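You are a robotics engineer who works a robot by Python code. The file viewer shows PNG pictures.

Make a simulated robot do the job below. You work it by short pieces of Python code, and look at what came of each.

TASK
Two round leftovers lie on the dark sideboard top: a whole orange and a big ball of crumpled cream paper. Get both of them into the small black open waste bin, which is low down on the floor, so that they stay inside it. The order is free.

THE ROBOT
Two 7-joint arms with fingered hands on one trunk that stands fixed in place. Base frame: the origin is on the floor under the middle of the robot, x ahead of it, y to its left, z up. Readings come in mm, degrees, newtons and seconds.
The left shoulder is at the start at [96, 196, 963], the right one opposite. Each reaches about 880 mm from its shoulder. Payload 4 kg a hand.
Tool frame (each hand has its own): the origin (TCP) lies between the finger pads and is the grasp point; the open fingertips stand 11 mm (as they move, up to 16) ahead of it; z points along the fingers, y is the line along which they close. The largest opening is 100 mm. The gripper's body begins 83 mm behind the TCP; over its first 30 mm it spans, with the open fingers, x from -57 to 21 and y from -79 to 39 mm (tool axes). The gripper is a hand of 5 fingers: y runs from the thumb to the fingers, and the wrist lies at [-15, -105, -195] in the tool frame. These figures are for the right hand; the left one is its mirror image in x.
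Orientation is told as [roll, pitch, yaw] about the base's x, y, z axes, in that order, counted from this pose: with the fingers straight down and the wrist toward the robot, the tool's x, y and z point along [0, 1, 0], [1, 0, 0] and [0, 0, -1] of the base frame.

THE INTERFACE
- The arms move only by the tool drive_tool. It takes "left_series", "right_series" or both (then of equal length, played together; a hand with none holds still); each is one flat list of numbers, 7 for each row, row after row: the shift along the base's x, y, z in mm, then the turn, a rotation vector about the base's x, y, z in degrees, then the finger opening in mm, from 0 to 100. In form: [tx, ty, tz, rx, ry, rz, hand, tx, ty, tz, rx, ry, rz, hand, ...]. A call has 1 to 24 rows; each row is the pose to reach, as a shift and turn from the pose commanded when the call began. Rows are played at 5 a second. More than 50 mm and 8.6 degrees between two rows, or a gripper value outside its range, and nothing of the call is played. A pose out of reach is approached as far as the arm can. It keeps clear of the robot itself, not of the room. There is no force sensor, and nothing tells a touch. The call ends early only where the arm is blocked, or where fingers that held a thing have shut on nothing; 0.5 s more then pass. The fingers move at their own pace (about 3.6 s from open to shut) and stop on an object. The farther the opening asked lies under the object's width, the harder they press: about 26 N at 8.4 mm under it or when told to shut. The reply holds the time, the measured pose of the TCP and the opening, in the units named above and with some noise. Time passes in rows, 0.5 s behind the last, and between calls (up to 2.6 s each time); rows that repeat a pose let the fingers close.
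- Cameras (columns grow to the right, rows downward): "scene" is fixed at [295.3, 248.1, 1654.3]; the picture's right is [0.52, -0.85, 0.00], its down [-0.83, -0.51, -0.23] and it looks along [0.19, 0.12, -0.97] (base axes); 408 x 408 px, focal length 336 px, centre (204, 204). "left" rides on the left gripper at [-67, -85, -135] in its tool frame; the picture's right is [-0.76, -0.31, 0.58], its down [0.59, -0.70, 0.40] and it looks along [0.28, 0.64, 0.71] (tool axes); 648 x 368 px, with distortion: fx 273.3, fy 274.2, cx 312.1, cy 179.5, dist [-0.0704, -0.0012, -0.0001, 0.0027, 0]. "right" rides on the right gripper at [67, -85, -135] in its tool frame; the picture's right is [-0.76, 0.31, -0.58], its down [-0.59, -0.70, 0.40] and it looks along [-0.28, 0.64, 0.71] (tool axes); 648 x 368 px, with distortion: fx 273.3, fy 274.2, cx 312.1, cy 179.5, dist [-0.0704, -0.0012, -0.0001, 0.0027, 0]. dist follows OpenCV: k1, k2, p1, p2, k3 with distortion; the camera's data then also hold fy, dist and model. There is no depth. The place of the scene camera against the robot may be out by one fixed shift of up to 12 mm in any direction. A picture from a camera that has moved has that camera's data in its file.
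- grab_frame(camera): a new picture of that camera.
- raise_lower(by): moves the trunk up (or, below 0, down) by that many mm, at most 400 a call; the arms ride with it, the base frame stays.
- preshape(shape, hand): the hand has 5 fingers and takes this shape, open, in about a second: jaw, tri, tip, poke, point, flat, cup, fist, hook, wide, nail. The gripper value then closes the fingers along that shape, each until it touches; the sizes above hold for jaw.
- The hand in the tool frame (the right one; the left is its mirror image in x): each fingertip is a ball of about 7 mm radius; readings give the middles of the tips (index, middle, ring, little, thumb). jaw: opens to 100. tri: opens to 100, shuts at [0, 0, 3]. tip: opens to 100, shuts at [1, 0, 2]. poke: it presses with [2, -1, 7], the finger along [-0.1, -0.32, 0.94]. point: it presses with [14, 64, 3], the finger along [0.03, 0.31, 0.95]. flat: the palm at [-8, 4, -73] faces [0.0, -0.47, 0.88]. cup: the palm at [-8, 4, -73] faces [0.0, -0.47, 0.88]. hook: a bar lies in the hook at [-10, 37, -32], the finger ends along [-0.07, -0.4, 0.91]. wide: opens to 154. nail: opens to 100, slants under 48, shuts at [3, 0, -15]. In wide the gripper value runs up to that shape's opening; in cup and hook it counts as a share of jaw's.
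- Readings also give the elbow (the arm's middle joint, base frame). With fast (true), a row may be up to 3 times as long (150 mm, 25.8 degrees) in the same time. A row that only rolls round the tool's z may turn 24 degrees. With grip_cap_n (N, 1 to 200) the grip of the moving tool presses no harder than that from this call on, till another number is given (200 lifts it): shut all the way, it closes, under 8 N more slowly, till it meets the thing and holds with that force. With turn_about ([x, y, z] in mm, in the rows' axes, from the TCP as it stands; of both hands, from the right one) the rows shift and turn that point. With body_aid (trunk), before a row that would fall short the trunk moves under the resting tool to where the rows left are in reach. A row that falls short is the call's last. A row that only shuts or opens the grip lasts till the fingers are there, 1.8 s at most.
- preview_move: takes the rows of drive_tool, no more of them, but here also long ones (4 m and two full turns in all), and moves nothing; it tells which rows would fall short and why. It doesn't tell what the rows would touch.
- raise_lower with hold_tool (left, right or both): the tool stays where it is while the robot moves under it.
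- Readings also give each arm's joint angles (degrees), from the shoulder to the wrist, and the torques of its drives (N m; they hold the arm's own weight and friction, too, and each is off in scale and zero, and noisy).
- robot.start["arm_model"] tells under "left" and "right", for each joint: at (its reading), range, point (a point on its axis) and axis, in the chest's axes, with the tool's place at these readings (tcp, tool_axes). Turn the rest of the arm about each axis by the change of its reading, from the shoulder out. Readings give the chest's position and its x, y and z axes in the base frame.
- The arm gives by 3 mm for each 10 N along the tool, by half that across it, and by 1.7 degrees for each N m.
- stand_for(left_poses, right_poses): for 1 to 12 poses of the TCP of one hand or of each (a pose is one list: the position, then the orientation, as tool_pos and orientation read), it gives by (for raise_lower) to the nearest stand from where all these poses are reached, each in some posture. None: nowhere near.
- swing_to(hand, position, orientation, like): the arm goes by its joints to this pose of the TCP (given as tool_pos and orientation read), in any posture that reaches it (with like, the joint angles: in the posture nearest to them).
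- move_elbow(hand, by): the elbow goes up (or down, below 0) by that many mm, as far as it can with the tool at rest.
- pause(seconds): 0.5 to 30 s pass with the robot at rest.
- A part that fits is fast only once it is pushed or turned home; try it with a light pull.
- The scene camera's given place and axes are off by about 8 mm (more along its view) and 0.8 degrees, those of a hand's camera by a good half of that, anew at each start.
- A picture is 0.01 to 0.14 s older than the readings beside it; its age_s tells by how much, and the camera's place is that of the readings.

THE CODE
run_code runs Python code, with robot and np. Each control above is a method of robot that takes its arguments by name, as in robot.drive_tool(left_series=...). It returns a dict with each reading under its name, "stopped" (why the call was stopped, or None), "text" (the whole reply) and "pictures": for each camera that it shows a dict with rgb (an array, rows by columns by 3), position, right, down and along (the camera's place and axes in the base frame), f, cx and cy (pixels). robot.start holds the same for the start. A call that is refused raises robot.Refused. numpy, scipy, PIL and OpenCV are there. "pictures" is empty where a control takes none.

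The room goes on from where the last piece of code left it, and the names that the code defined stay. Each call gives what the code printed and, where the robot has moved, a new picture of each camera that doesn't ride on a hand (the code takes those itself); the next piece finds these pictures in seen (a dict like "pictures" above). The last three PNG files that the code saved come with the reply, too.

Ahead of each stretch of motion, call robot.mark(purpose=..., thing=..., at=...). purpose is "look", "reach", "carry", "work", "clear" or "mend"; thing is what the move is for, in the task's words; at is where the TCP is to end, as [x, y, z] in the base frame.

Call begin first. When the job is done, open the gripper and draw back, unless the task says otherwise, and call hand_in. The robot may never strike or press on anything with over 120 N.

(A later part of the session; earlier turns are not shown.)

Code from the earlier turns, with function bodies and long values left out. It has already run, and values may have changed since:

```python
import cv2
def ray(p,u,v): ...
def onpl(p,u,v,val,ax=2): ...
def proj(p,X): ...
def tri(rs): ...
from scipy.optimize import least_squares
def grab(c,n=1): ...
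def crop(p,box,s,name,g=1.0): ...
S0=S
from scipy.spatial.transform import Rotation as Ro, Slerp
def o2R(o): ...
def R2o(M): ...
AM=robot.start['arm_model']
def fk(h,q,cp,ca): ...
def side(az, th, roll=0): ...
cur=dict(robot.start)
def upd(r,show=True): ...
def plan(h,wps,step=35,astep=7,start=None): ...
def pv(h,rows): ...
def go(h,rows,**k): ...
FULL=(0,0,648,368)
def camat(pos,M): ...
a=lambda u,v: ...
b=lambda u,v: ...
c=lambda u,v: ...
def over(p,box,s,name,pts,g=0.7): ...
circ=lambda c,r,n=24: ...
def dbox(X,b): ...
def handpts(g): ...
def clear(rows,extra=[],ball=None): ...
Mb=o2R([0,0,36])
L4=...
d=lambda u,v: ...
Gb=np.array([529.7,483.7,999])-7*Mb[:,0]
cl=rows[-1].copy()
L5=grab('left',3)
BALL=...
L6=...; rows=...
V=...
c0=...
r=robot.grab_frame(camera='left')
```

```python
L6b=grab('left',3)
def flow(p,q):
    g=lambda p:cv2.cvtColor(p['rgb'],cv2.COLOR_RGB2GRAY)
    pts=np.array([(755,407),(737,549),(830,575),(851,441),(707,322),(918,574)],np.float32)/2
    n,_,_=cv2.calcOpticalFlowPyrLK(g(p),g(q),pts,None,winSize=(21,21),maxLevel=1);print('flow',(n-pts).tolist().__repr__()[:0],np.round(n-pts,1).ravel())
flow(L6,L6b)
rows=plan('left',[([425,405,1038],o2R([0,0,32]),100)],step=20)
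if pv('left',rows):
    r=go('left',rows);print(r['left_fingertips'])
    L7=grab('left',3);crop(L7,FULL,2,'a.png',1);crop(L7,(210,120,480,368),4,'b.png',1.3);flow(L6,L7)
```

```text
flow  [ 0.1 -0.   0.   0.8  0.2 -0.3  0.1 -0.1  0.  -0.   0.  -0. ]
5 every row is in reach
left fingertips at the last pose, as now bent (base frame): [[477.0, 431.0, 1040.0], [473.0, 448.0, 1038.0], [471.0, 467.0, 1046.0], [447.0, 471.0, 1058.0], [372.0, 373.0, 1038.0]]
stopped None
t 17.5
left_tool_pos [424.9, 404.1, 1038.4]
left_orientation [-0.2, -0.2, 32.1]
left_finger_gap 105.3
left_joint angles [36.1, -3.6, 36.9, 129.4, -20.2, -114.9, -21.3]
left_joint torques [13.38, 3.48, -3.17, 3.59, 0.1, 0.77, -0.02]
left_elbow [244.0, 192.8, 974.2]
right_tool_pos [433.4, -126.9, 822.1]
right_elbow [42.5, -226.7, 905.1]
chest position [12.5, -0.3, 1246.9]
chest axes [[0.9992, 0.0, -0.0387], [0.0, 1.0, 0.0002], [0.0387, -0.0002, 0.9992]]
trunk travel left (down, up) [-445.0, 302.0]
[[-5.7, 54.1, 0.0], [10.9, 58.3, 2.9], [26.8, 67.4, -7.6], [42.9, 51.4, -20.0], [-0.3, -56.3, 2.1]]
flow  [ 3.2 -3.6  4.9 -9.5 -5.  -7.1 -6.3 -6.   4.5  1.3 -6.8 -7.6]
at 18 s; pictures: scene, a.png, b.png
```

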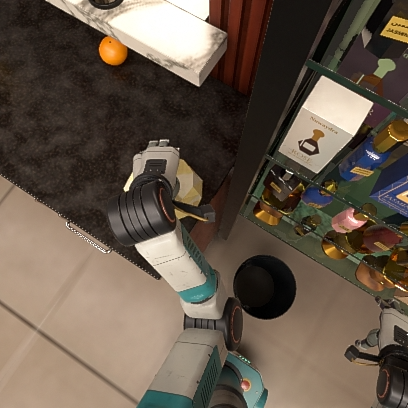

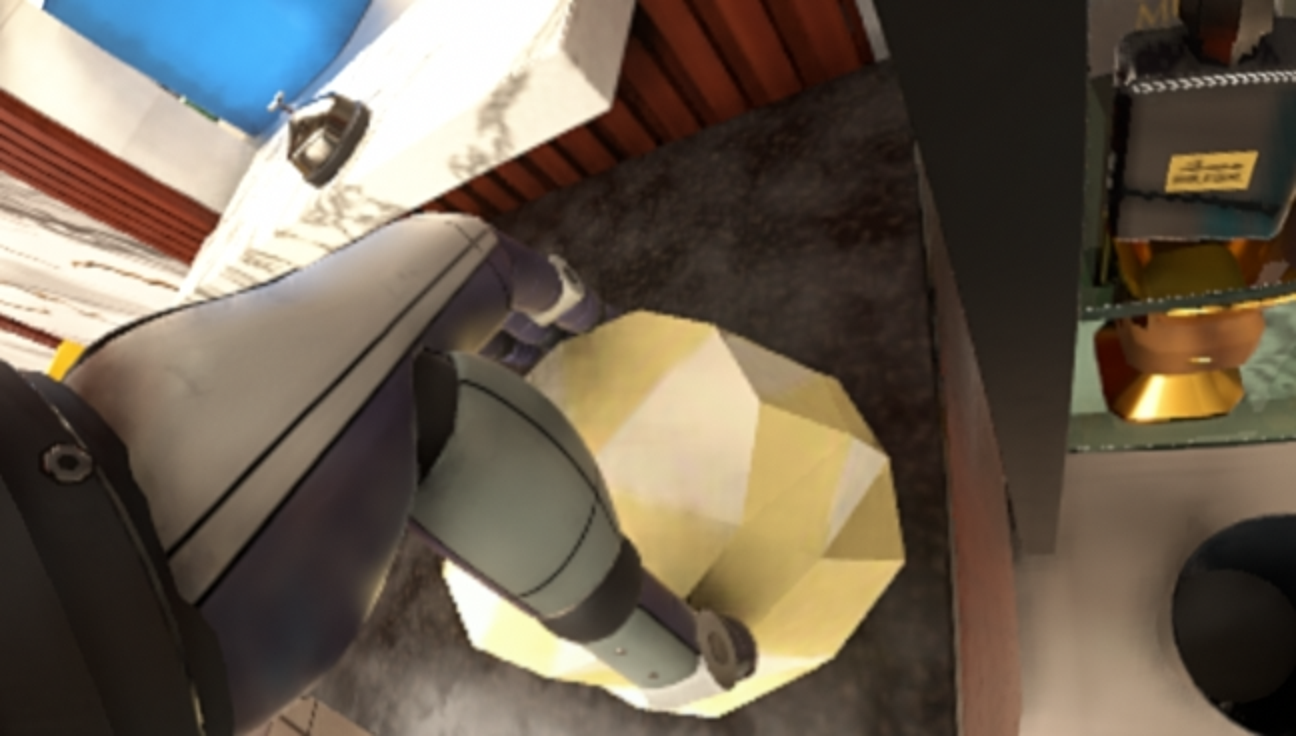

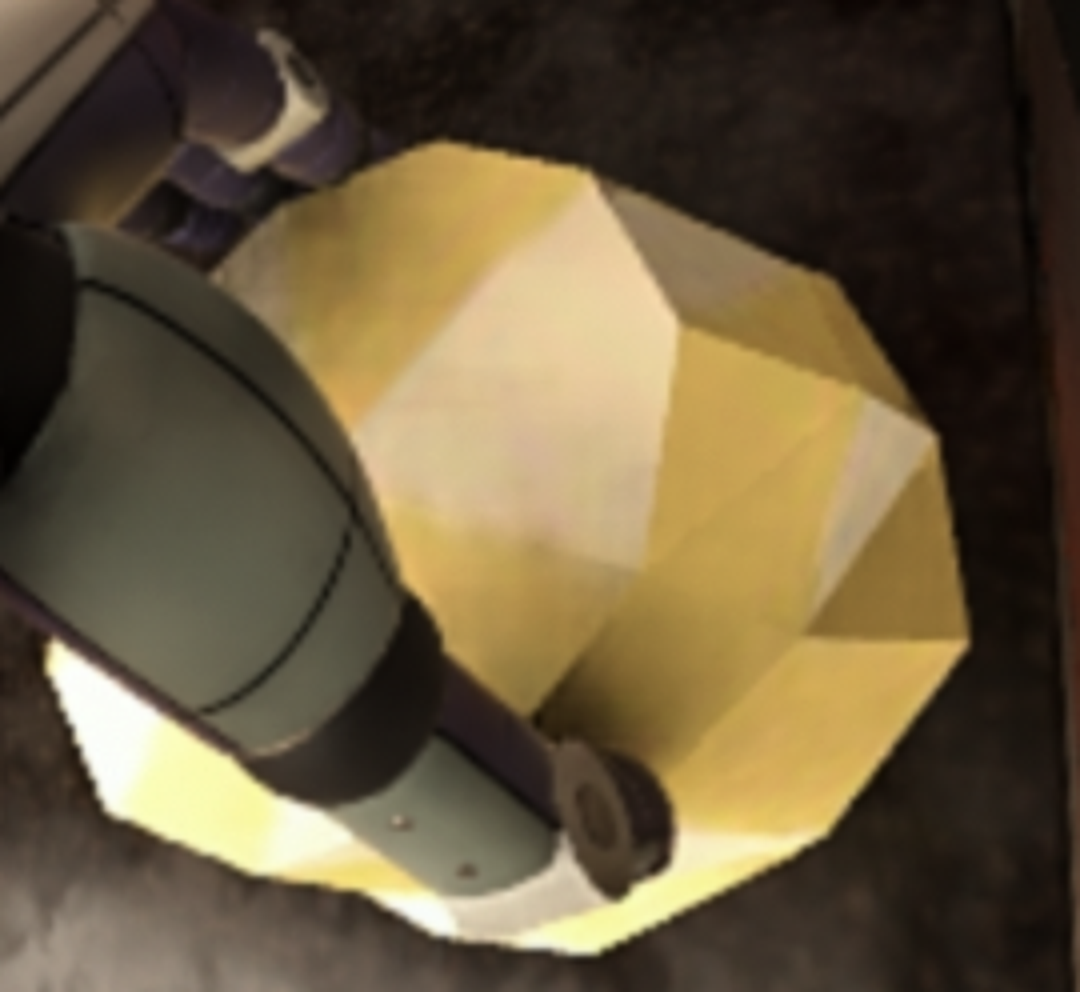

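```python
z4=lambda u,v:(210+u/4,120+v/4)
obs={'L4':(L4,{k:(u/2,v/2) for k,(u,v) in {'c':(642,483),'t6':(607,351),'t5':(680,326),'t4':(750,346),'t3':(803,412),'t2':(804,525),'l2':(932,555),'l3':(897,452),'m2':(861,551),'m3':(875,444),'l1':(880,644)}.items()}),
'L5':(L5,{k:z4(*v) for k,v in {'t6':(252,162),'t5':(404,99),'t4':(566,145),'t3':(674,325),'t2':(653,615),'l2':(1005,682),'l3':(944,438),'m2':(829,677),'m3':(872,398),'l1':(860,895)}.items()}),
'L6':(L6,{k:z4(*v) for k,v in {'t6':(272,190),'t5':(421,126),'t4':(574,167),'t3':(669,340),'t2':(637,612),'l2':(996,668),'l3':(950,438),'m2':(820,668),'m3':(872,398),'l1':(855,872)}.items()}),
'L7':(L7,{k:z4(*v) for k,v in {'t6':(285,208),'t5':(442,140),'t4':(590,170),'t3':(680,324),'t2':(643,570),'l2':(970,641),'l3':(936,436),'m2':(803,635),'m3':(866,392),'l1':(828,832)}.items()})}
names=list(obs['L5'][1])
X0={'t6':[581,513,1028],'t5':[588.5,479.5,1029],'t4':[577.5,448,1029],'t3':[553,428,1028],'t2':[520,424.5,1028],'l2':[523.1,405,940.3],'l3':[562.1,417.2,932.1],'m2':[515.4,418,984.3],'m3':[551.9,412.4,991.1],'l1':[485.4,427.2,925.2]}
for k in names:
    o,dd=ray(L4,*obs['L4'][1][k]);X0[k]=o+dd*((np.array(X0[k])-o)@dd)
X=np.array([X0[k] for k in names])
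for nm,(p,ob) in obs.items():
    U=np.array([ob[k] for k in names])
    f=lambda q:(proj(p,Ro.from_rotvec(q[3:],degrees=True).apply(X-c0)+c0+q[:3])-U).ravel()
    s=least_squares(f,np.r_[p['position']-L5['position'],0,0,0]);print(nm,c0+s.x[:3],s.x[3:],'\n',s.fun)
S3=grab('scene',4);crop(S3,(100,120,240,260),7,'a.png',1)
```

```text
L4 [ 529.5  483.5 1028. ] [-0. -0.  0.] 
 [ 0.  0.  0. -0. -0. -0. -0. -0.  0.  0. -0.  0. -0. -0.  0.  0. -0. -0.
  0.  0.]
L5 [ 522.8  482.2 1022.3] [ 0.1  0.9 -2.8] 
 [-1.2 -0.8  1.6  0.2 -0.5  0.7  0.7 -2.   0.2 -0.2  0.4  1.5 -1.5 -1.5
 -2.1  0.2 -0.2  2.8  2.5 -1. ]
L6 [ 475.5  464.4 1047.4] [-2.   0.3 -3.5] 
 [ 0.4 -3.2  1.1 -0.7 -1.7  1.2  0.1 -1.6  2.2 -0.5  1.   2.3 -2.8 -1.8
 -1.8 -0.1 -2.9  4.4  4.3 -0.7]
L7 [ 421.8  420.6 1037.4] [-0.6  1.  -6.7] 
 [ 3.3 -6.1  0.8 -1.5 -2.5  2.2 -1.  -0.1  3.3  0.1  0.4  2.7 -5.3 -2.3
 -0.2 -0.1 -5.1  2.9  6.4  1. ]
at 18 s; pictures: a.png
```

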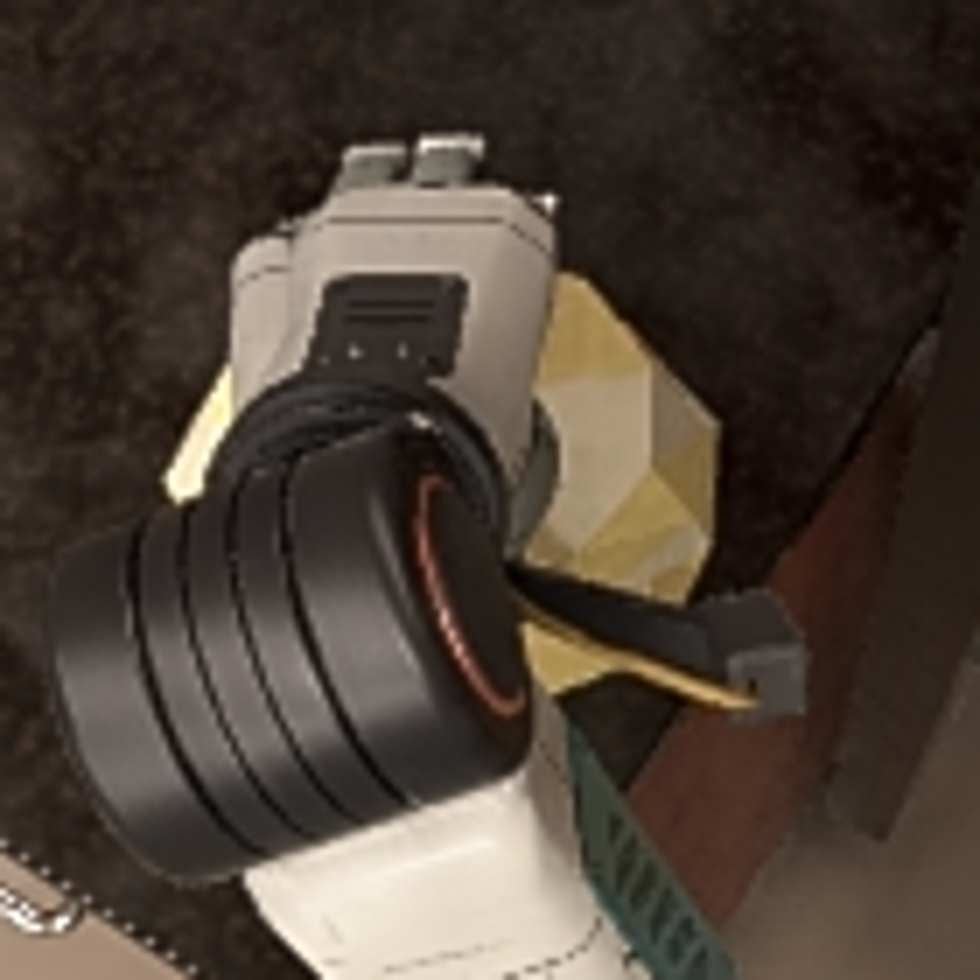

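```python
s3=lambda u,v:ray(S3,100+u/7,120+v/7)
T7=np.array(cur['left_tool_pos']);M7=o2R(cur['left_orientation'])
for k,uv in {'t5':(582,278),'t4':(650,370),'t3':(652,468),'t2':(580,555),'m3':(712,533),'m2':(625,585)}.items():
    Xk,e=tri([s3(*uv),ray(L7,*obs['L7'][1][k])]);print(k,Xk,np.round(e,1),'tool now',M7.T@(Xk-T7),'at grasp',Mb.T@(X0[k]-[534.3,476.5,1001.2]))
crop(S3,(150,145,215,215),15,'a.png',1.3)
print(proj(L7,[T7+M7@np.array(f) for f in cur['left_fingertips']])*2)
```

```text
t5 [ 470.1  400.3 1050.6] [1.3 1.3] tool now [-27.2  36.3 -12. ] at grasp [-30.5  46.5 -28.3]
t4 [ 455.4  369.2 1057.7] [1.3 1.3] tool now [-45.9   7.4 -19.1] at grasp [-48.4  19.7 -28.9]
t3 [ 432.4  354.7 1058. ] [0.8 0.8] tool now [-45.9 -19.8 -19.5] at grasp [-50.8 -10.9 -28. ]
t2 [ 404.5  360.2 1050.8] [1.3 1.3] tool now [-26.4 -40.6 -12.4] at grasp [-33.9 -39.6 -27.6]
m3 [ 424.7  333.1 1056.6] [0.7 0.7] tool now [-60.1 -37.8 -18.1] at grasp [-61.5 -17.5   7.8]
m2 [ 403.1  347.  1036.9] [1.9 1.9] tool now [-36.8 -48.8   1.5] at grasp [-37.4 -42.9  15.5]
[[596.8 333. ]
 [566.5 355. ]
 [514.3 352. ]
 [467.4 394.6]
 [708.1 648.8]]
at 18 s; pictures: a.png
```

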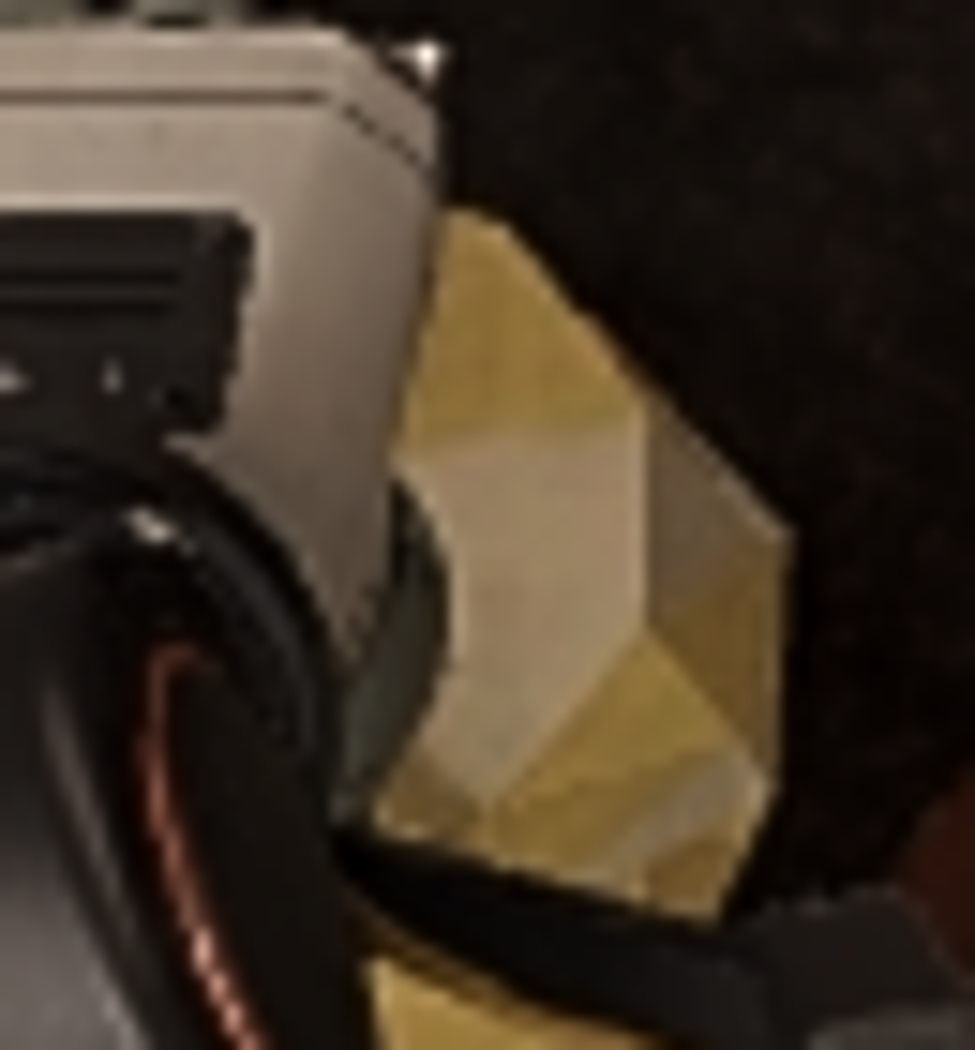

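```python
r=upd(robot.pause(seconds=1.0),False);print(r['t'],r['left_finger_gap'],r['left_fingertips'])
L8=grab('left',3)
r=upd(robot.pause(seconds=0.8),False);print(r['t'],r['left_finger_gap'],r['left_fingertips'])
L9=grab('left',3)
flow(L7,L8);flow(L8,L9)
crop(L8,(210,120,480,368),4,'a.png',1.3);crop(L9,(210,120,480,368),4,'b.png',1.3)
```

```text
18.5 103.1 [[-5.7, 54.1, 0.0], [10.9, 59.0, 2.9], [27.4, 67.9, -6.0], [43.3, 51.0, -19.4], [0.1, -58.9, 0.9]]
19.3 102.2 [[-7.5, 55.0, 1.0], [11.9, 57.3, 4.6], [26.2, 66.8, -6.5], [43.3, 51.0, -19.4], [-0.1, -58.3, 1.5]]
flow  [-1.4  0.   0.  -2.2  8.7 -0.8 13.   0.8  0.3  1.3 10.5 -2.2]
flow  [  -5.1   -0.5   -0.6    5.1 -119.2  -71.5   -0.2   -5.3   -4.2   -1.8
    2.8   -5.5]
at 19 s; pictures: scene, a.png, b.png
```

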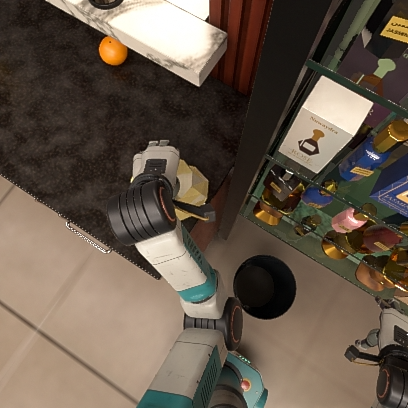

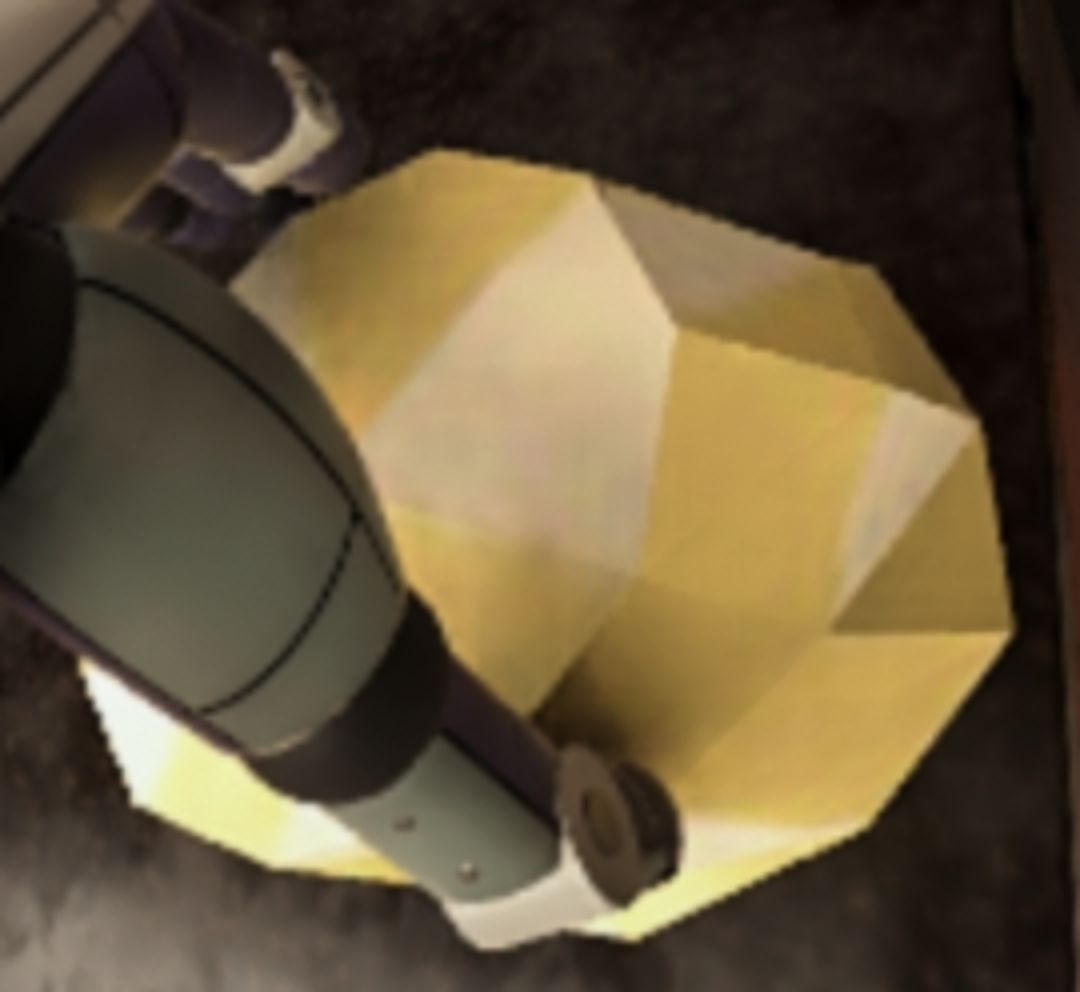

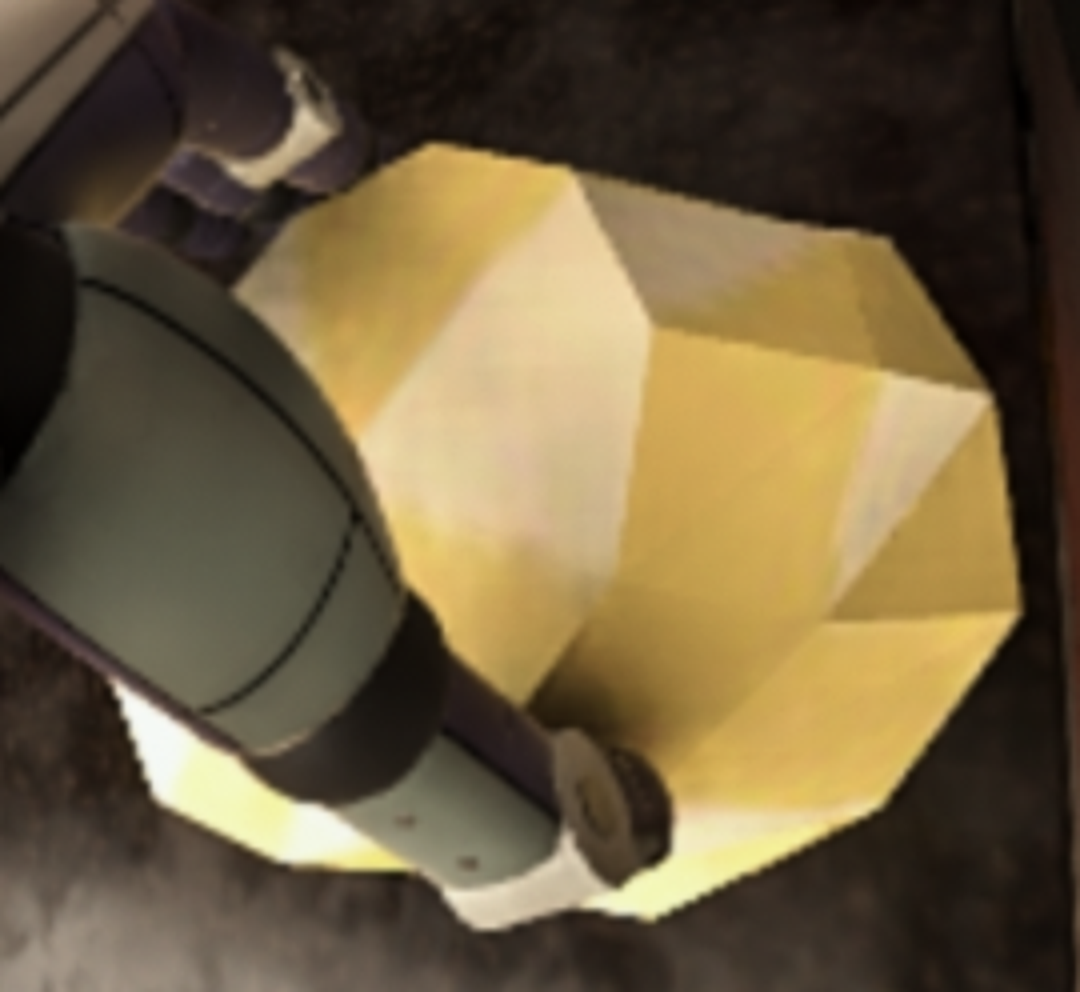

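```python
ex={'l-1':np.array([446.4,504.6,920.1]),'l0':tri([b(455,935),c(255,138)])[0],'l-2':onpl(S0,120+115/11,85+575/11,925),'m-2':onpl(S0,120+115/11,85+575/11,985),'l4':onpl(S0,120+890/11,85+430/11,930),'m4':onpl(S0,120+890/11,85+430/11,985),'t1':np.array([490,438.5,1027.6]),'t0':np.array([471.7,467,1026.7]),'m1':np.array([483.7,434.8,993.2]),'c':c0}
for k,v in ex.items(): print(k,v,(proj(L5,v)[0]-[210,120])*4,proj(L4,v)[0]*2)
print((proj(L5,X)-[210,120])*4, [ (np.array(obs['L5'][1][k])-[210,120])*4 for k in names])
```

```text
l-1 [446.4 504.6 920.1] [456.1 969.4] [700.  708.6]
l0 [455.5 458.3 937.5] [ 636.1 1009.4] [783.3 721.7]
l-2 [487.7 567.5 925. ] [264.4 695.2] [608.2 591.4]
m-2 [471.9 541.3 985. ] [127.3 776.9] [565.2 627.3]
l4 [600.2 443.5 930. ] [811.  228.4] [851.2 392.2]
m4 [577.  428.7 985. ] [786.3 213.1] [848.5 396.3]
t1 [ 490.   438.5 1027.6] [486.5 811.8] [748.9 637.4]
t0 [ 471.7  467.  1026.7] [257.1 916. ] [653.9 679.5]
m1 [483.7 434.8 993.2] [649.7 877.7] [801.3 663.7]
c [ 529.5  483.5 1028. ] [265.6 423.9] [642.9 484.6]
[[214.1 116.7]
 [373.6  43.8]
 [526.7  73.6]
 [644.9 223.3]
 [635.4 512.2]
 [995.8 605.2]
 [914.6 361.2]
 [808.4 590.3]
 [844.2 319.9]
 [871.8 822.7]] [array([252., 162.]), array([404.,  99.]), array([566., 145.]), array([674., 325.]), array([653., 615.]), array([1005.,  682.]), array([944., 438.]), array([829., 677.]), array([872., 398.]), array([860., 895.])]
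at 19 s; pictures: none, as the robot has not moved
```

```python
X0.update({'t0':np.array([473.5,468,1027]),'t-1':np.array([473,500.4,1027.5]),'t-2':np.array([493.5,530,1027]),'c':c0,'m4':ex['m4']+[2,1,0]})
add={'L5':{'t0':(260,935),'t-1':(100,838),'t-2':(28,652),'c':(305,458),'m4':(820,252)},'L6':{'t0':(255,914),'t-1':(107,825),'t-2':(45,660),'c':(320,460),'m4':(838,262)},'L7':{'t0':(255,875),'t-1':(108,812),'t-2':(45,665),'c':(330,455),'m4':(833,275)}}
for k in add: obs[k][1].update({n:z4(*v) for n,v in add[k].items()})
obs['L8']=(L8,{k:z4(*v) for k,v in {'t6':(290,218),'t5':(440,148),'t4':(590,175),'t3':(675,325),'t2':(636,570),'l2':(1015,631),'l3':(980,420),'m2':(829,631),'m3':(890,388),'l1':(870,827),'t0':(275,868),'t-1':(135,803),'m4':(875,268)}.items()})
obs['L9']=(L9,{k:z4(*v) for k,v in {'t6':(292,218),'t5':(432,142),'t4':(572,168),'t3':(652,325),'t2':(616,573),'l2':(1022,612),'l3':(992,393),'m2':(828,620),'m3':(884,371),'l1':(884,805),'t0':(282,862),'t-1':(160,803),'m4':(888,240)}.items()})
TT={'L5':([534.3,476.5,1001.2],Mb),'L6':([484.3,455.9,1035.9],Mb),'L7':(T7,M7),'L8':(T7,M7),'L9':(T7,M7)}
def fitball(p,ob,T,M):
    nn=[k for k in ob if k not in('m4','c')]
    Xl=(np.array([X0[k] for k in nn])-c0)@Mb;U=np.array([ob[k] for k in nn])
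    def f(q):
        Y=Xl.copy();Y[:,1]*=1+q[6]/100+q[7]/100*Xl[:,2]/100
        return (proj(p,(Ro.from_rotvec(q[3:6],degrees=True).apply(Y)+q[:3])@M.T+T)-U).ravel()
    s=least_squares(f,np.r_[7,0,-20,0,0,0,0,0]);print('top centre in tool',s.x[:3],'rot',s.x[3:6],'squash%',s.x[6:],'rms',np.sqrt(np.mean(s.fun**2)).round(2))
for nm in TT: fitball(*obs[nm],*TT[nm])
```

```text
top centre in tool [ 11.3  -4.7 -20. ] rot [-0.1  0.1  3.9] squash% [-1.8  4.4] rms 1.6
top centre in tool [ 10.3  -5.8 -18.6] rot [ 0.7 -1.2  4.6] squash% [-8.5  2.5] rms 1.62
top centre in tool [ 11.8  -4.3 -16.1] rot [1.  1.1 3.4] squash% [-15.4  -2.2] rms 1.32
top centre in tool [ 11.3  -5.7 -15. ] rot [ 0.8 -3.6  4.6] squash% [-19.2   3.1] rms 1.32
top centre in tool [ 12.7  -3.8 -12.3] rot [ 0.7 -7.1  4.9] squash% [-17.5   0.7] rms 1.65
at 19 s; pictures: none, as the robot has not moved
```

```python
r=go('left',[[0,0,0,0,0,0,30]],grip_cap_n=14);print(r['left_fingertips'])
L10=grab('left',3);crop(L10,(210,120,480,368),4,'a.png',1.3)
```

```text
stopped None
t 20.0
left_tool_pos [424.5, 405.5, 1037.8]
left_orientation [-0.1, -0.1, 32.1]
left_finger_gap 97.2
left_joint angles [36.2, -3.5, 36.8, 129.2, -20.3, -115.0, -21.3]
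left_joint torques [13.41, 2.86, -2.94, 3.84, 0.19, 0.75, -0.03]
left_elbow [243.2, 192.0, 976.3]
right_tool_pos [433.3, -126.7, 821.9]
right_elbow [42.5, -226.7, 905.1]
chest position [12.4, -0.0, 1246.9]
chest axes [[0.9993, 0.0, -0.0387], [0.0, 1.0, -0.0001], [0.0387, 0.0001, 0.9993]]
trunk travel left (down, up) [-445.0, 302.0]
[[-5.5, 52.8, 0.2], [11.0, 55.3, 4.0], [26.2, 66.8, -6.5], [42.0, 50.2, -18.9], [0.0, -57.4, 3.4]]
at 20 s; pictures: scene, a.png
```

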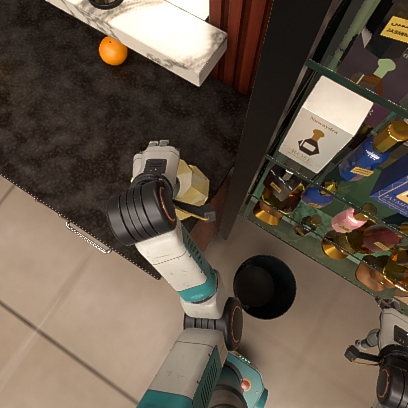

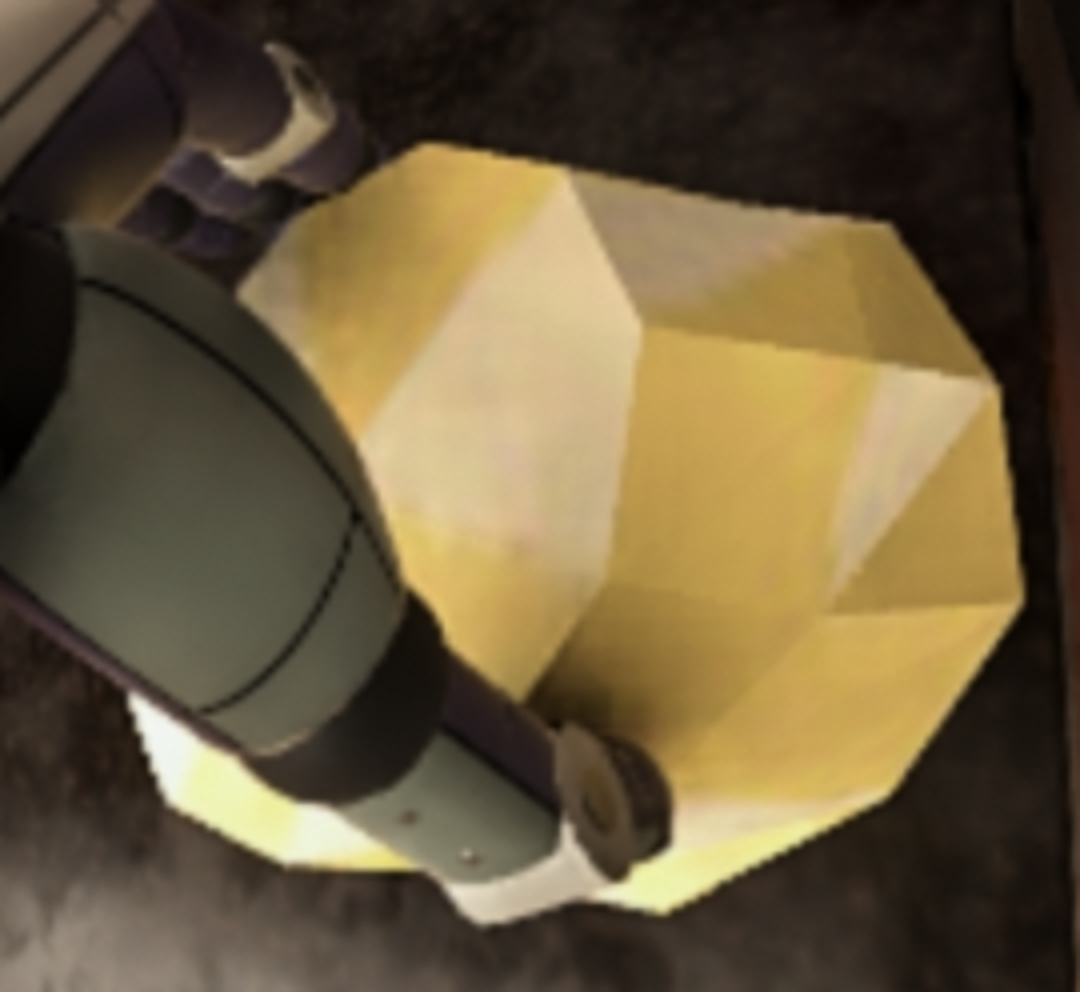

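```python
obs['L10']=(L10,{k:z4(*v) for k,v in {'t6':(295,218),'t5':(426,141),'t4':(565,168),'t3':(642,325),'t2':(607,578),'l2':(1024,601),'l3':(998,380),'m2':(824,612),'m3':(880,361),'l1':(890,795),'t0':(290,864),'t-1':(168,803),'m4':(890,225)}.items()})
fitball(*obs['L10'],T7,M7)
r=upd(robot.pause(seconds=1.5),False);print(r['t'],r['left_finger_gap'],r['left_fingertips'])
L11=grab('left',3);crop(L11,(210,120,480,368),4,'a.png',1.3)
```

```text
top centre in tool [ 13.4  -3.1 -10.9] rot [ 0.7 -8.7  4.9] squash% [-16.4  -1.4] rms 1.88
21.5 95.1 [[-5.4, 50.1, 2.0], [11.2, 53.4, 4.4], [27.0, 67.8, -6.9], [42.6, 47.9, -16.6], [1.0, -55.1, 3.3]]
at 22 s; pictures: scene, a.png
```

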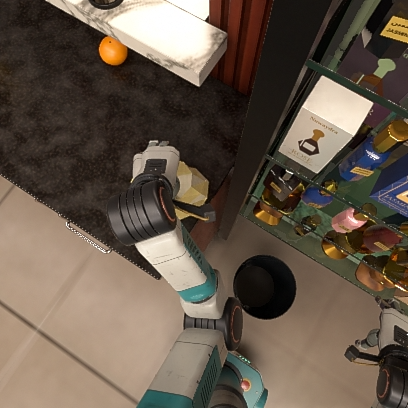

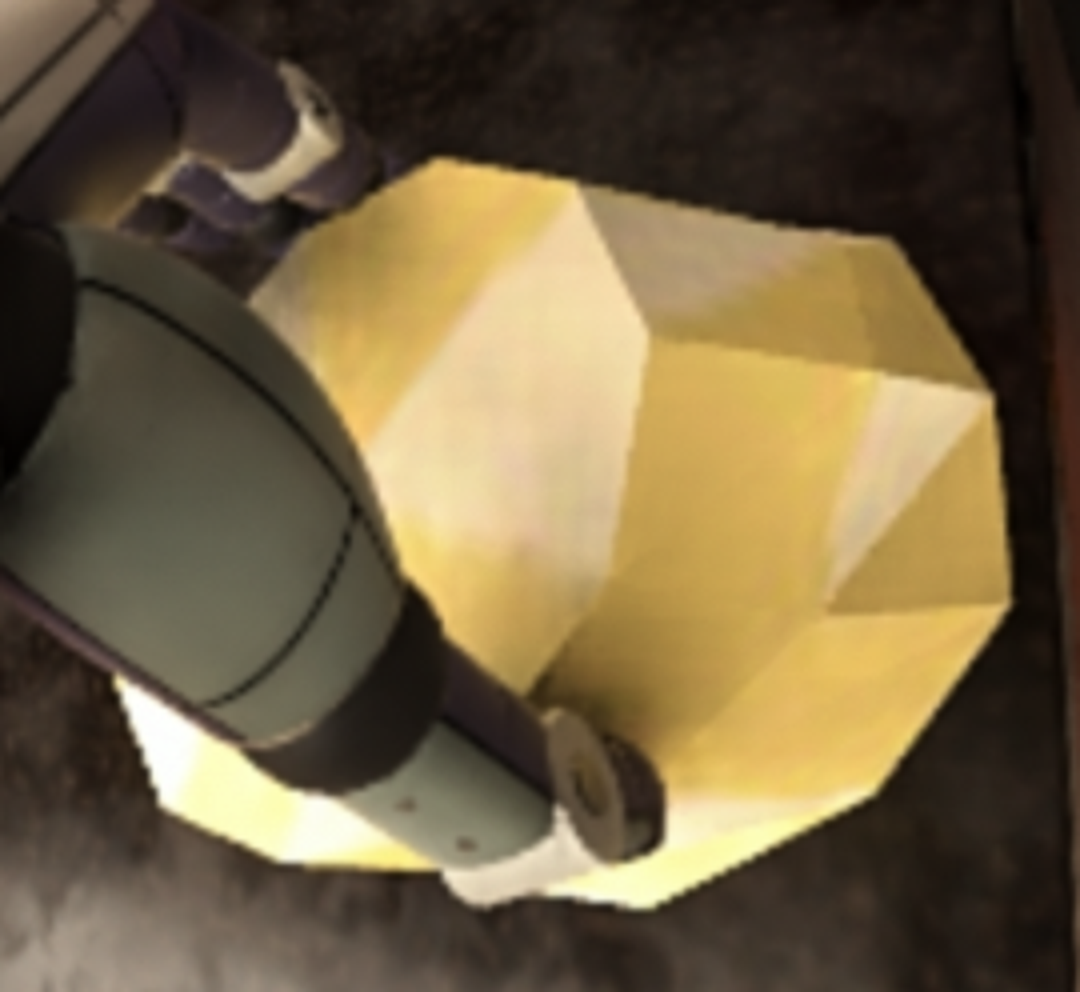

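```python
obs['L11']=(L11,{k:z4(*v) for k,v in {'t6':(303,236),'t5':(437,157),'t4':(577,183),'t3':(648,332),'t2':(610,578),'l2':(1013,602),'l3':(992,391),'m2':(822,613),'m3':(879,370),'l1':(876,793),'t0':(283,862),'t-1':(161,803),'m4':(890,240)}.items()})
fitball(*obs['L11'],T7,M7)
print(proj(L11,[T7+M7@np.array(f) for f in cur['left_fingertips']])*4-[840,480])
S4=grab('scene',4);crop(S4,(150,145,220,225),13,'a.png',1.3)
```

```text
top centre in tool [ 13.7  -4.4 -10.9] rot [ 0.8 -7.4  4.8] squash% [-20.2  -2.1] rms 2.09
[[364.5 204.7]
 [302.5 250.3]
 [189.2 222.9]
 [111.6 327.7]
 [569.1 812.2]]
at 22 s; pictures: a.png
```

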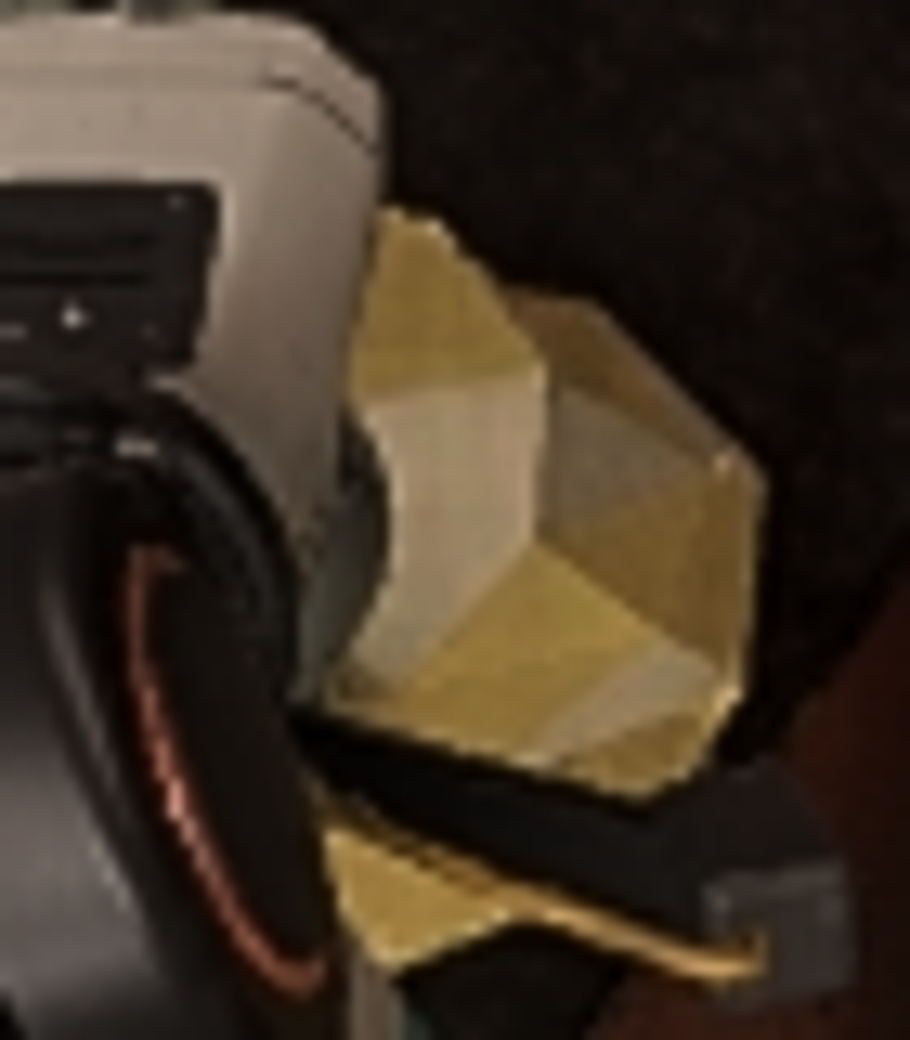

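```python
RG=np.array(AM['left']['range'])
def iksim(rows,cp=None,ca=None,q0=None,p0=None,M0=None,every=2):
    cp=np.array(cur['chest position'] if cp is None else cp);ca=cur['chest axes'] if ca is None else ca
    q=np.clip(np.array(cur['left_joint angles'] if q0 is None else q0),RG[:,0]+.01,RG[:,1]-.01)
    p0=np.array(cur['left_tool_pos'] if p0 is None else p0);M0=o2R(cur['left_orientation']) if M0 is None else M0
    for i,r_ in enumerate(rows):
        Mt=Ro.from_rotvec(r_[3:6],degrees=True).as_matrix()@M0;pt=p0+r_[:3];qp=q.copy()
        def f(q):
            T,M,_=fk('left',q,cp,ca);return np.r_[T-pt,3*Ro.from_matrix(M@Mt.T).as_rotvec(degrees=True),0.05*(q-qp)]
        s=least_squares(f,q,bounds=(RG[:,0],RG[:,1]));q=s.x
        if i%every==0 or i==len(rows)-1:print(i,pt,q,'err',round(np.linalg.norm(s.fun[:6]),1),'elb',fk('left',q,cp,ca)[2][3])
    return q
BALL=[('b%d'%i,[2+88*np.cos(t),72*np.sin(t),85],0) for i,t in enumerate(np.linspace(0,2*np.pi,16))]+[('bb%d'%i,[-3+62*np.cos(t),52*np.sin(t),120+8*np.cos(t)],0) for i,t in enumerate(np.linspace(0,2*np.pi,12))]
wps=[([412,335,1042],o2R([0,-14,24]),30),([404,245,1038],o2R([0,-20,12]),30),([402,165,985],o2R([0,-15,4]),30),([404,75,860],o2R([0,-5,-4]),30),([408,42,745],o2R([0,0,-10]),30)]
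rows=plan('left',wps,step=33);clear(rows,BALL);pv('left',rows);iksim(rows)
```

```text
{'top': (15.9, 'bb10', 0), 'post': (27.6, 'b5', 3), 'glass': (27.4, 'b5', 4), 'shelf': (155.9, 'b4', 0), 'bin': (313.2, 'bb11', 17)}
18 left hand would fall short: row 4, 5, 6, 7, 8, 9, 10, 11, 12 (row 4: joint 4 at its end (1 is at the shoulder); short by 32.0 mm and 5.0 degrees; another posture of the arm reaches the last pose; with body_aid the robot looks for a place from which the rows are in reach)
left fingertips at the last pose, as now bent (base frame): [[457.0, 27.0, 743.0], [463.0, 44.0, 740.0], [480.0, 57.0, 752.0], [463.0, 76.0, 762.0], [355.0, 53.0, 742.0]]
0 [ 421.9  393.7 1039.1] [  34.3   -5.5   36.   132.7  -19.2 -113.4  -21.6] err 0.0 elb [235.5 181.  968.7]
2 [ 412.5  338.7 1042. ] [  25.5  -13.8   31.   144.   -14.5 -105.4  -22.6] err 1.9 elb [189.5 129.7 947.2]
4 [ 405.7  272.9 1040.1] [  22.8  -17.6   23.4  144.   -13.7 -105.5  -23.4] err 31.2 elb [174.6 103.8 946.6]
6 [ 402.9  212.5 1025.3] [  15.8  -21.7   11.5  144.   -18.  -101.7  -21.7] err 36.2 elb [136.4  74.9 941.2]
8 [402.  161.  981.2] [  1.7 -23.    1.6 144.  -16.9 -90.9 -17.4] err 17.5 elb [ 59.5  62.8 929.8]
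10 [402.6 117.3 931.9] [ -7.7 -23.   -4.5 140.9 -16.2 -82.5 -15.1] err 0.0 elb [  7.9  59.8 930.8]
12 [403.7  82.1 875.5] [-10.8 -22.9  -7.1 132.1 -17.1 -76.4 -13.3] err 0.0 elb [ -9.1  58.9 932.9]
14 [405.2  58.7 816.2] [-11.8 -21.7  -7.1 122.5 -15.5 -69.8 -12.7] err 0.0 elb [-15.3  65.6 931. ]
16 [407.4  44.1 758.3] [-11.1 -19.9  -6.3 112.4 -13.4 -63.1 -12.6] err 0.0 elb [-12.5  76.1 926.4]
17 [408.  42. 745.] [-10.8 -19.4  -6.  110.  -12.8 -61.6 -12.6] err 0.0 elb [-10.8  79.2 925.1]
at 22 s; pictures: scene
```

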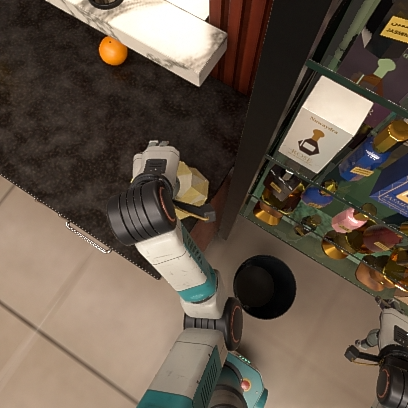

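```python
for yw in ([30,22,10,0,-10],[45,50,35,10,-5],[10,-10,-15,-15,-15]):
    wps=[(p,o2R([0,0,y]),30) for p,y in zip([[416,335,1040],[412,255,1036],[410,180,985],[408,80,860],[409,42,745]],yw)]
    rows=plan('left',wps,step=33);clear(rows,BALL);pv('left',rows);iksim(rows)
```

```text
{'top': (15.6, 'bb0', 0), 'post': (39.6, 'b5', 2), 'glass': (41.9, 'b5', 4), 'shelf': (161.8, 'b4', 0), 'bin': (313.2, 'bb11', 16)}
17 left hand would fall short: row 5, 6, 7, 8, 9, 10, 11, 12, 13, 14, 15, 16, 17 (row 5: the arm would meet the robot's body; short by 22.0 mm and 3.0 degrees; another posture of the arm reaches the last pose; with body_aid the robot looks for a place from which the rows are in reach)
left fingertips at the last pose, as now bent (base frame): [[458.0, 27.0, 743.0], [464.0, 44.0, 740.0], [481.0, 57.0, 752.0], [464.0, 76.0, 762.0], [356.0, 53.0, 742.0]]
0 [ 422.5  392.  1038.7] [  36.9   -6.5   36.4  130.8  -23.5 -115.   -23.1] err 0.0 elb [247.6 175.4 978.3]
2 [ 415.7  331.3 1040. ] [  35.2  -15.4   30.3  136.7  -31.  -115.   -24.5] err 0.0 elb [236.6 119.8 979.8]
4 [ 412.3  262.9 1036.7] [  30.3  -22.5   21.   140.6  -34.  -114.8  -24.6] err 0.0 elb [208.5  75.  976.3]
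6 [ 410.6  203.9 1007.1] [  19.5  -23.    10.5  141.5  -27.7 -112.2  -19.4] err 0.0 elb [155.   67.1 951.4]
8 [409.4 153.7 959.9] [   7.8  -23.     1.8  139.   -23.4 -102.9  -14.2] err 0.0 elb [ 93.1  62.9 934.5]
10 [408.4 108.4 907. ] [ -1.7 -23.   -4.8 133.7 -22.4 -91.1  -9.7] err 0.0 elb [ 40.9  59.6 930.1]
12 [408.   75.  849.2] [ -7.6 -21.8  -7.6 126.2 -20.2 -79.6  -7.8] err 0.0 elb [  7.7  64.9 928.6]
14 [408.4  51.5 785.8] [-10.1 -18.9  -8.2 116.6 -15.8 -68.7  -8.1] err 0.0 elb [ -7.6  80.9 924. ]
16 [409.  42. 745.] [-10.2 -16.5  -8.1 109.8 -12.4 -62.3  -9.1] err 0.0 elb [ -9.   94.5 919.7]
{'top': (15.6, 'bb0', 0), 'post': (35.3, 'b6', 2), 'glass': (35.5, 'b6', 4), 'shelf': (162.6, 'b4', 0), 'bin': (313.1, 'bb0', 16)}
17 left hand would fall short: row 5, 6, 7, 8, 9, 10, 11, 12, 13, 14, 15, 16, 17 (row 5: the arm would meet the robot's body; short by 4.0 mm and 0.0 degrees; another posture of the arm reaches the last pose; with body_aid the robot looks for a place from which the rows are in reach)
left fingertips at the last pose, as now bent (base frame): [[459.0, 32.0, 743.0], [463.0, 48.0, 740.0], [480.0, 63.0, 752.0], [461.0, 81.0, 762.0], [355.0, 48.0, 742.0]]
0 [ 422.5  392.  1038.7] [  35.6   -5.4   34.2  130.9  -24.4 -115.   -18.5] err 0.0 elb [242.1 181.1 973.7]
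2 [ 415.7  331.3 1040. ] [  32.1  -13.    22.4  135.4  -40.  -114.3   -7.6] err 0.0 elb [224.4 130.2 968.2]
4 [ 412.3  262.9 1036.7] [  27.3  -20.2    9.6  136.6  -52.3 -113.4    1.8] err 0.0 elb [196.7  82.4 965.9]
6 [ 410.6  203.9 1007.1] [  17.8  -23.     0.1  137.4  -49.3 -109.8    5.7] err 0.0 elb [146.1  62.1 950.1]
8 [409.4 153.7 959.9] [   6.7  -23.    -6.3  136.2  -41.1 -101.7    7.1] err 0.0 elb [ 87.1  58.9 935.1]
10 [408.4 108.4 907. ] [ -1.9 -21.1 -10.9 131.9 -34.  -91.7   8. ] err 0.0 elb [ 38.9  67.  926.9]
12 [408.   75.  849.2] [ -7.1 -17.6 -13.  125.2 -26.8 -81.3   7.5] err 0.0 elb [  8.7  86.1 920.7]
14 [408.4  51.5 785.8] [ -9.3 -13.4 -13.7 116.2 -20.1 -70.4   6.1] err 0.0 elb [ -5.1 109.8 914.8]
16 [409.  42. 745.] [ -9.3 -10.7 -14.  109.6 -16.2 -63.6   4.9] err 0.0 elb [ -5.9 125.1 911.3]
{'top': (15.0, 'bb11', 5), 'post': (42.9, 'b5', 2), 'glass': (43.5, 'b3', 6), 'shelf': (159.4, 'b4', 0), 'bin': (313.2, 'bb0', 18)}
19 left hand would fall short: row 4, 5, 6, 7, 8, 9, 10, 11, 12, 13, 14, 15, 16, 17, 18, 19 (row 4: the arm would meet the robot's body; short by 9.0 mm and 3.0 degrees; another posture of the arm reaches the last pose; with body_aid the robot looks for a place from which the rows are in reach)
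left fingertips at the last pose, as now bent (base frame): [[456.0, 23.0, 743.0], [464.0, 39.0, 740.0], [482.0, 50.0, 752.0], [467.0, 71.0, 762.0], [357.0, 58.0, 742.0]]
0 [ 423.2  397.6 1038.5] [  38.3   -6.6   38.8  130.1  -22.2 -115.   -27. ] err 0.0 elb [253.5 175.5 983.2]
2 [ 418.1  358.5 1039.9] [  46.2  -18.3   46.2  133.6  -28.1 -115.   -48.3] err 0.1 elb [ 278.1  109.  1021.4]
4 [ 414.3  307.8 1039.5] [  39.6  -23.    40.   137.8  -22.2 -115.   -52.5] err 18.4 elb [ 247.    80.1 1003.4]
6 [ 411.9  251.  1035.4] [  27.7  -23.    27.8  141.8  -11.8 -115.   -47.1] err 30.3 elb [194.9  75.1 967.9]
8 [410.4 195.5 999.2] [  19.8  -23.    19.4  140.6   -7.3 -115.   -41.1] err 12.3 elb [155.9  71.3 950. ]
10 [409.2 147.6 953.7] [  10.7  -23.    10.3  137.6   -6.9 -108.3  -34.1] err 0.0 elb [108.6  67.  936.2]
12 [408.3 104.8 901.9] [  0.5 -23.    1.9 133.   -8.2 -94.9 -28.4] err 0.0 elb [ 53.3  63.  929.3]
14 [408.   73.5 845.8] [ -6.  -23.   -2.  125.9  -9.1 -82.1 -25.4] err 0.0 elb [ 17.1  61.  929.7]
16 [408.4  51.1 784.4] [ -9.5 -22.8  -2.8 116.5  -9.2 -69.6 -23.8] err 0.0 elb [ -2.2  61.7 930.9]
18 [409.  42. 745.] [-10.2 -22.2  -2.3 109.9  -8.7 -62.3 -23. ] err 0.0 elb [ -6.2  65.3 929.9]
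at 22 s; pictures: scene
```

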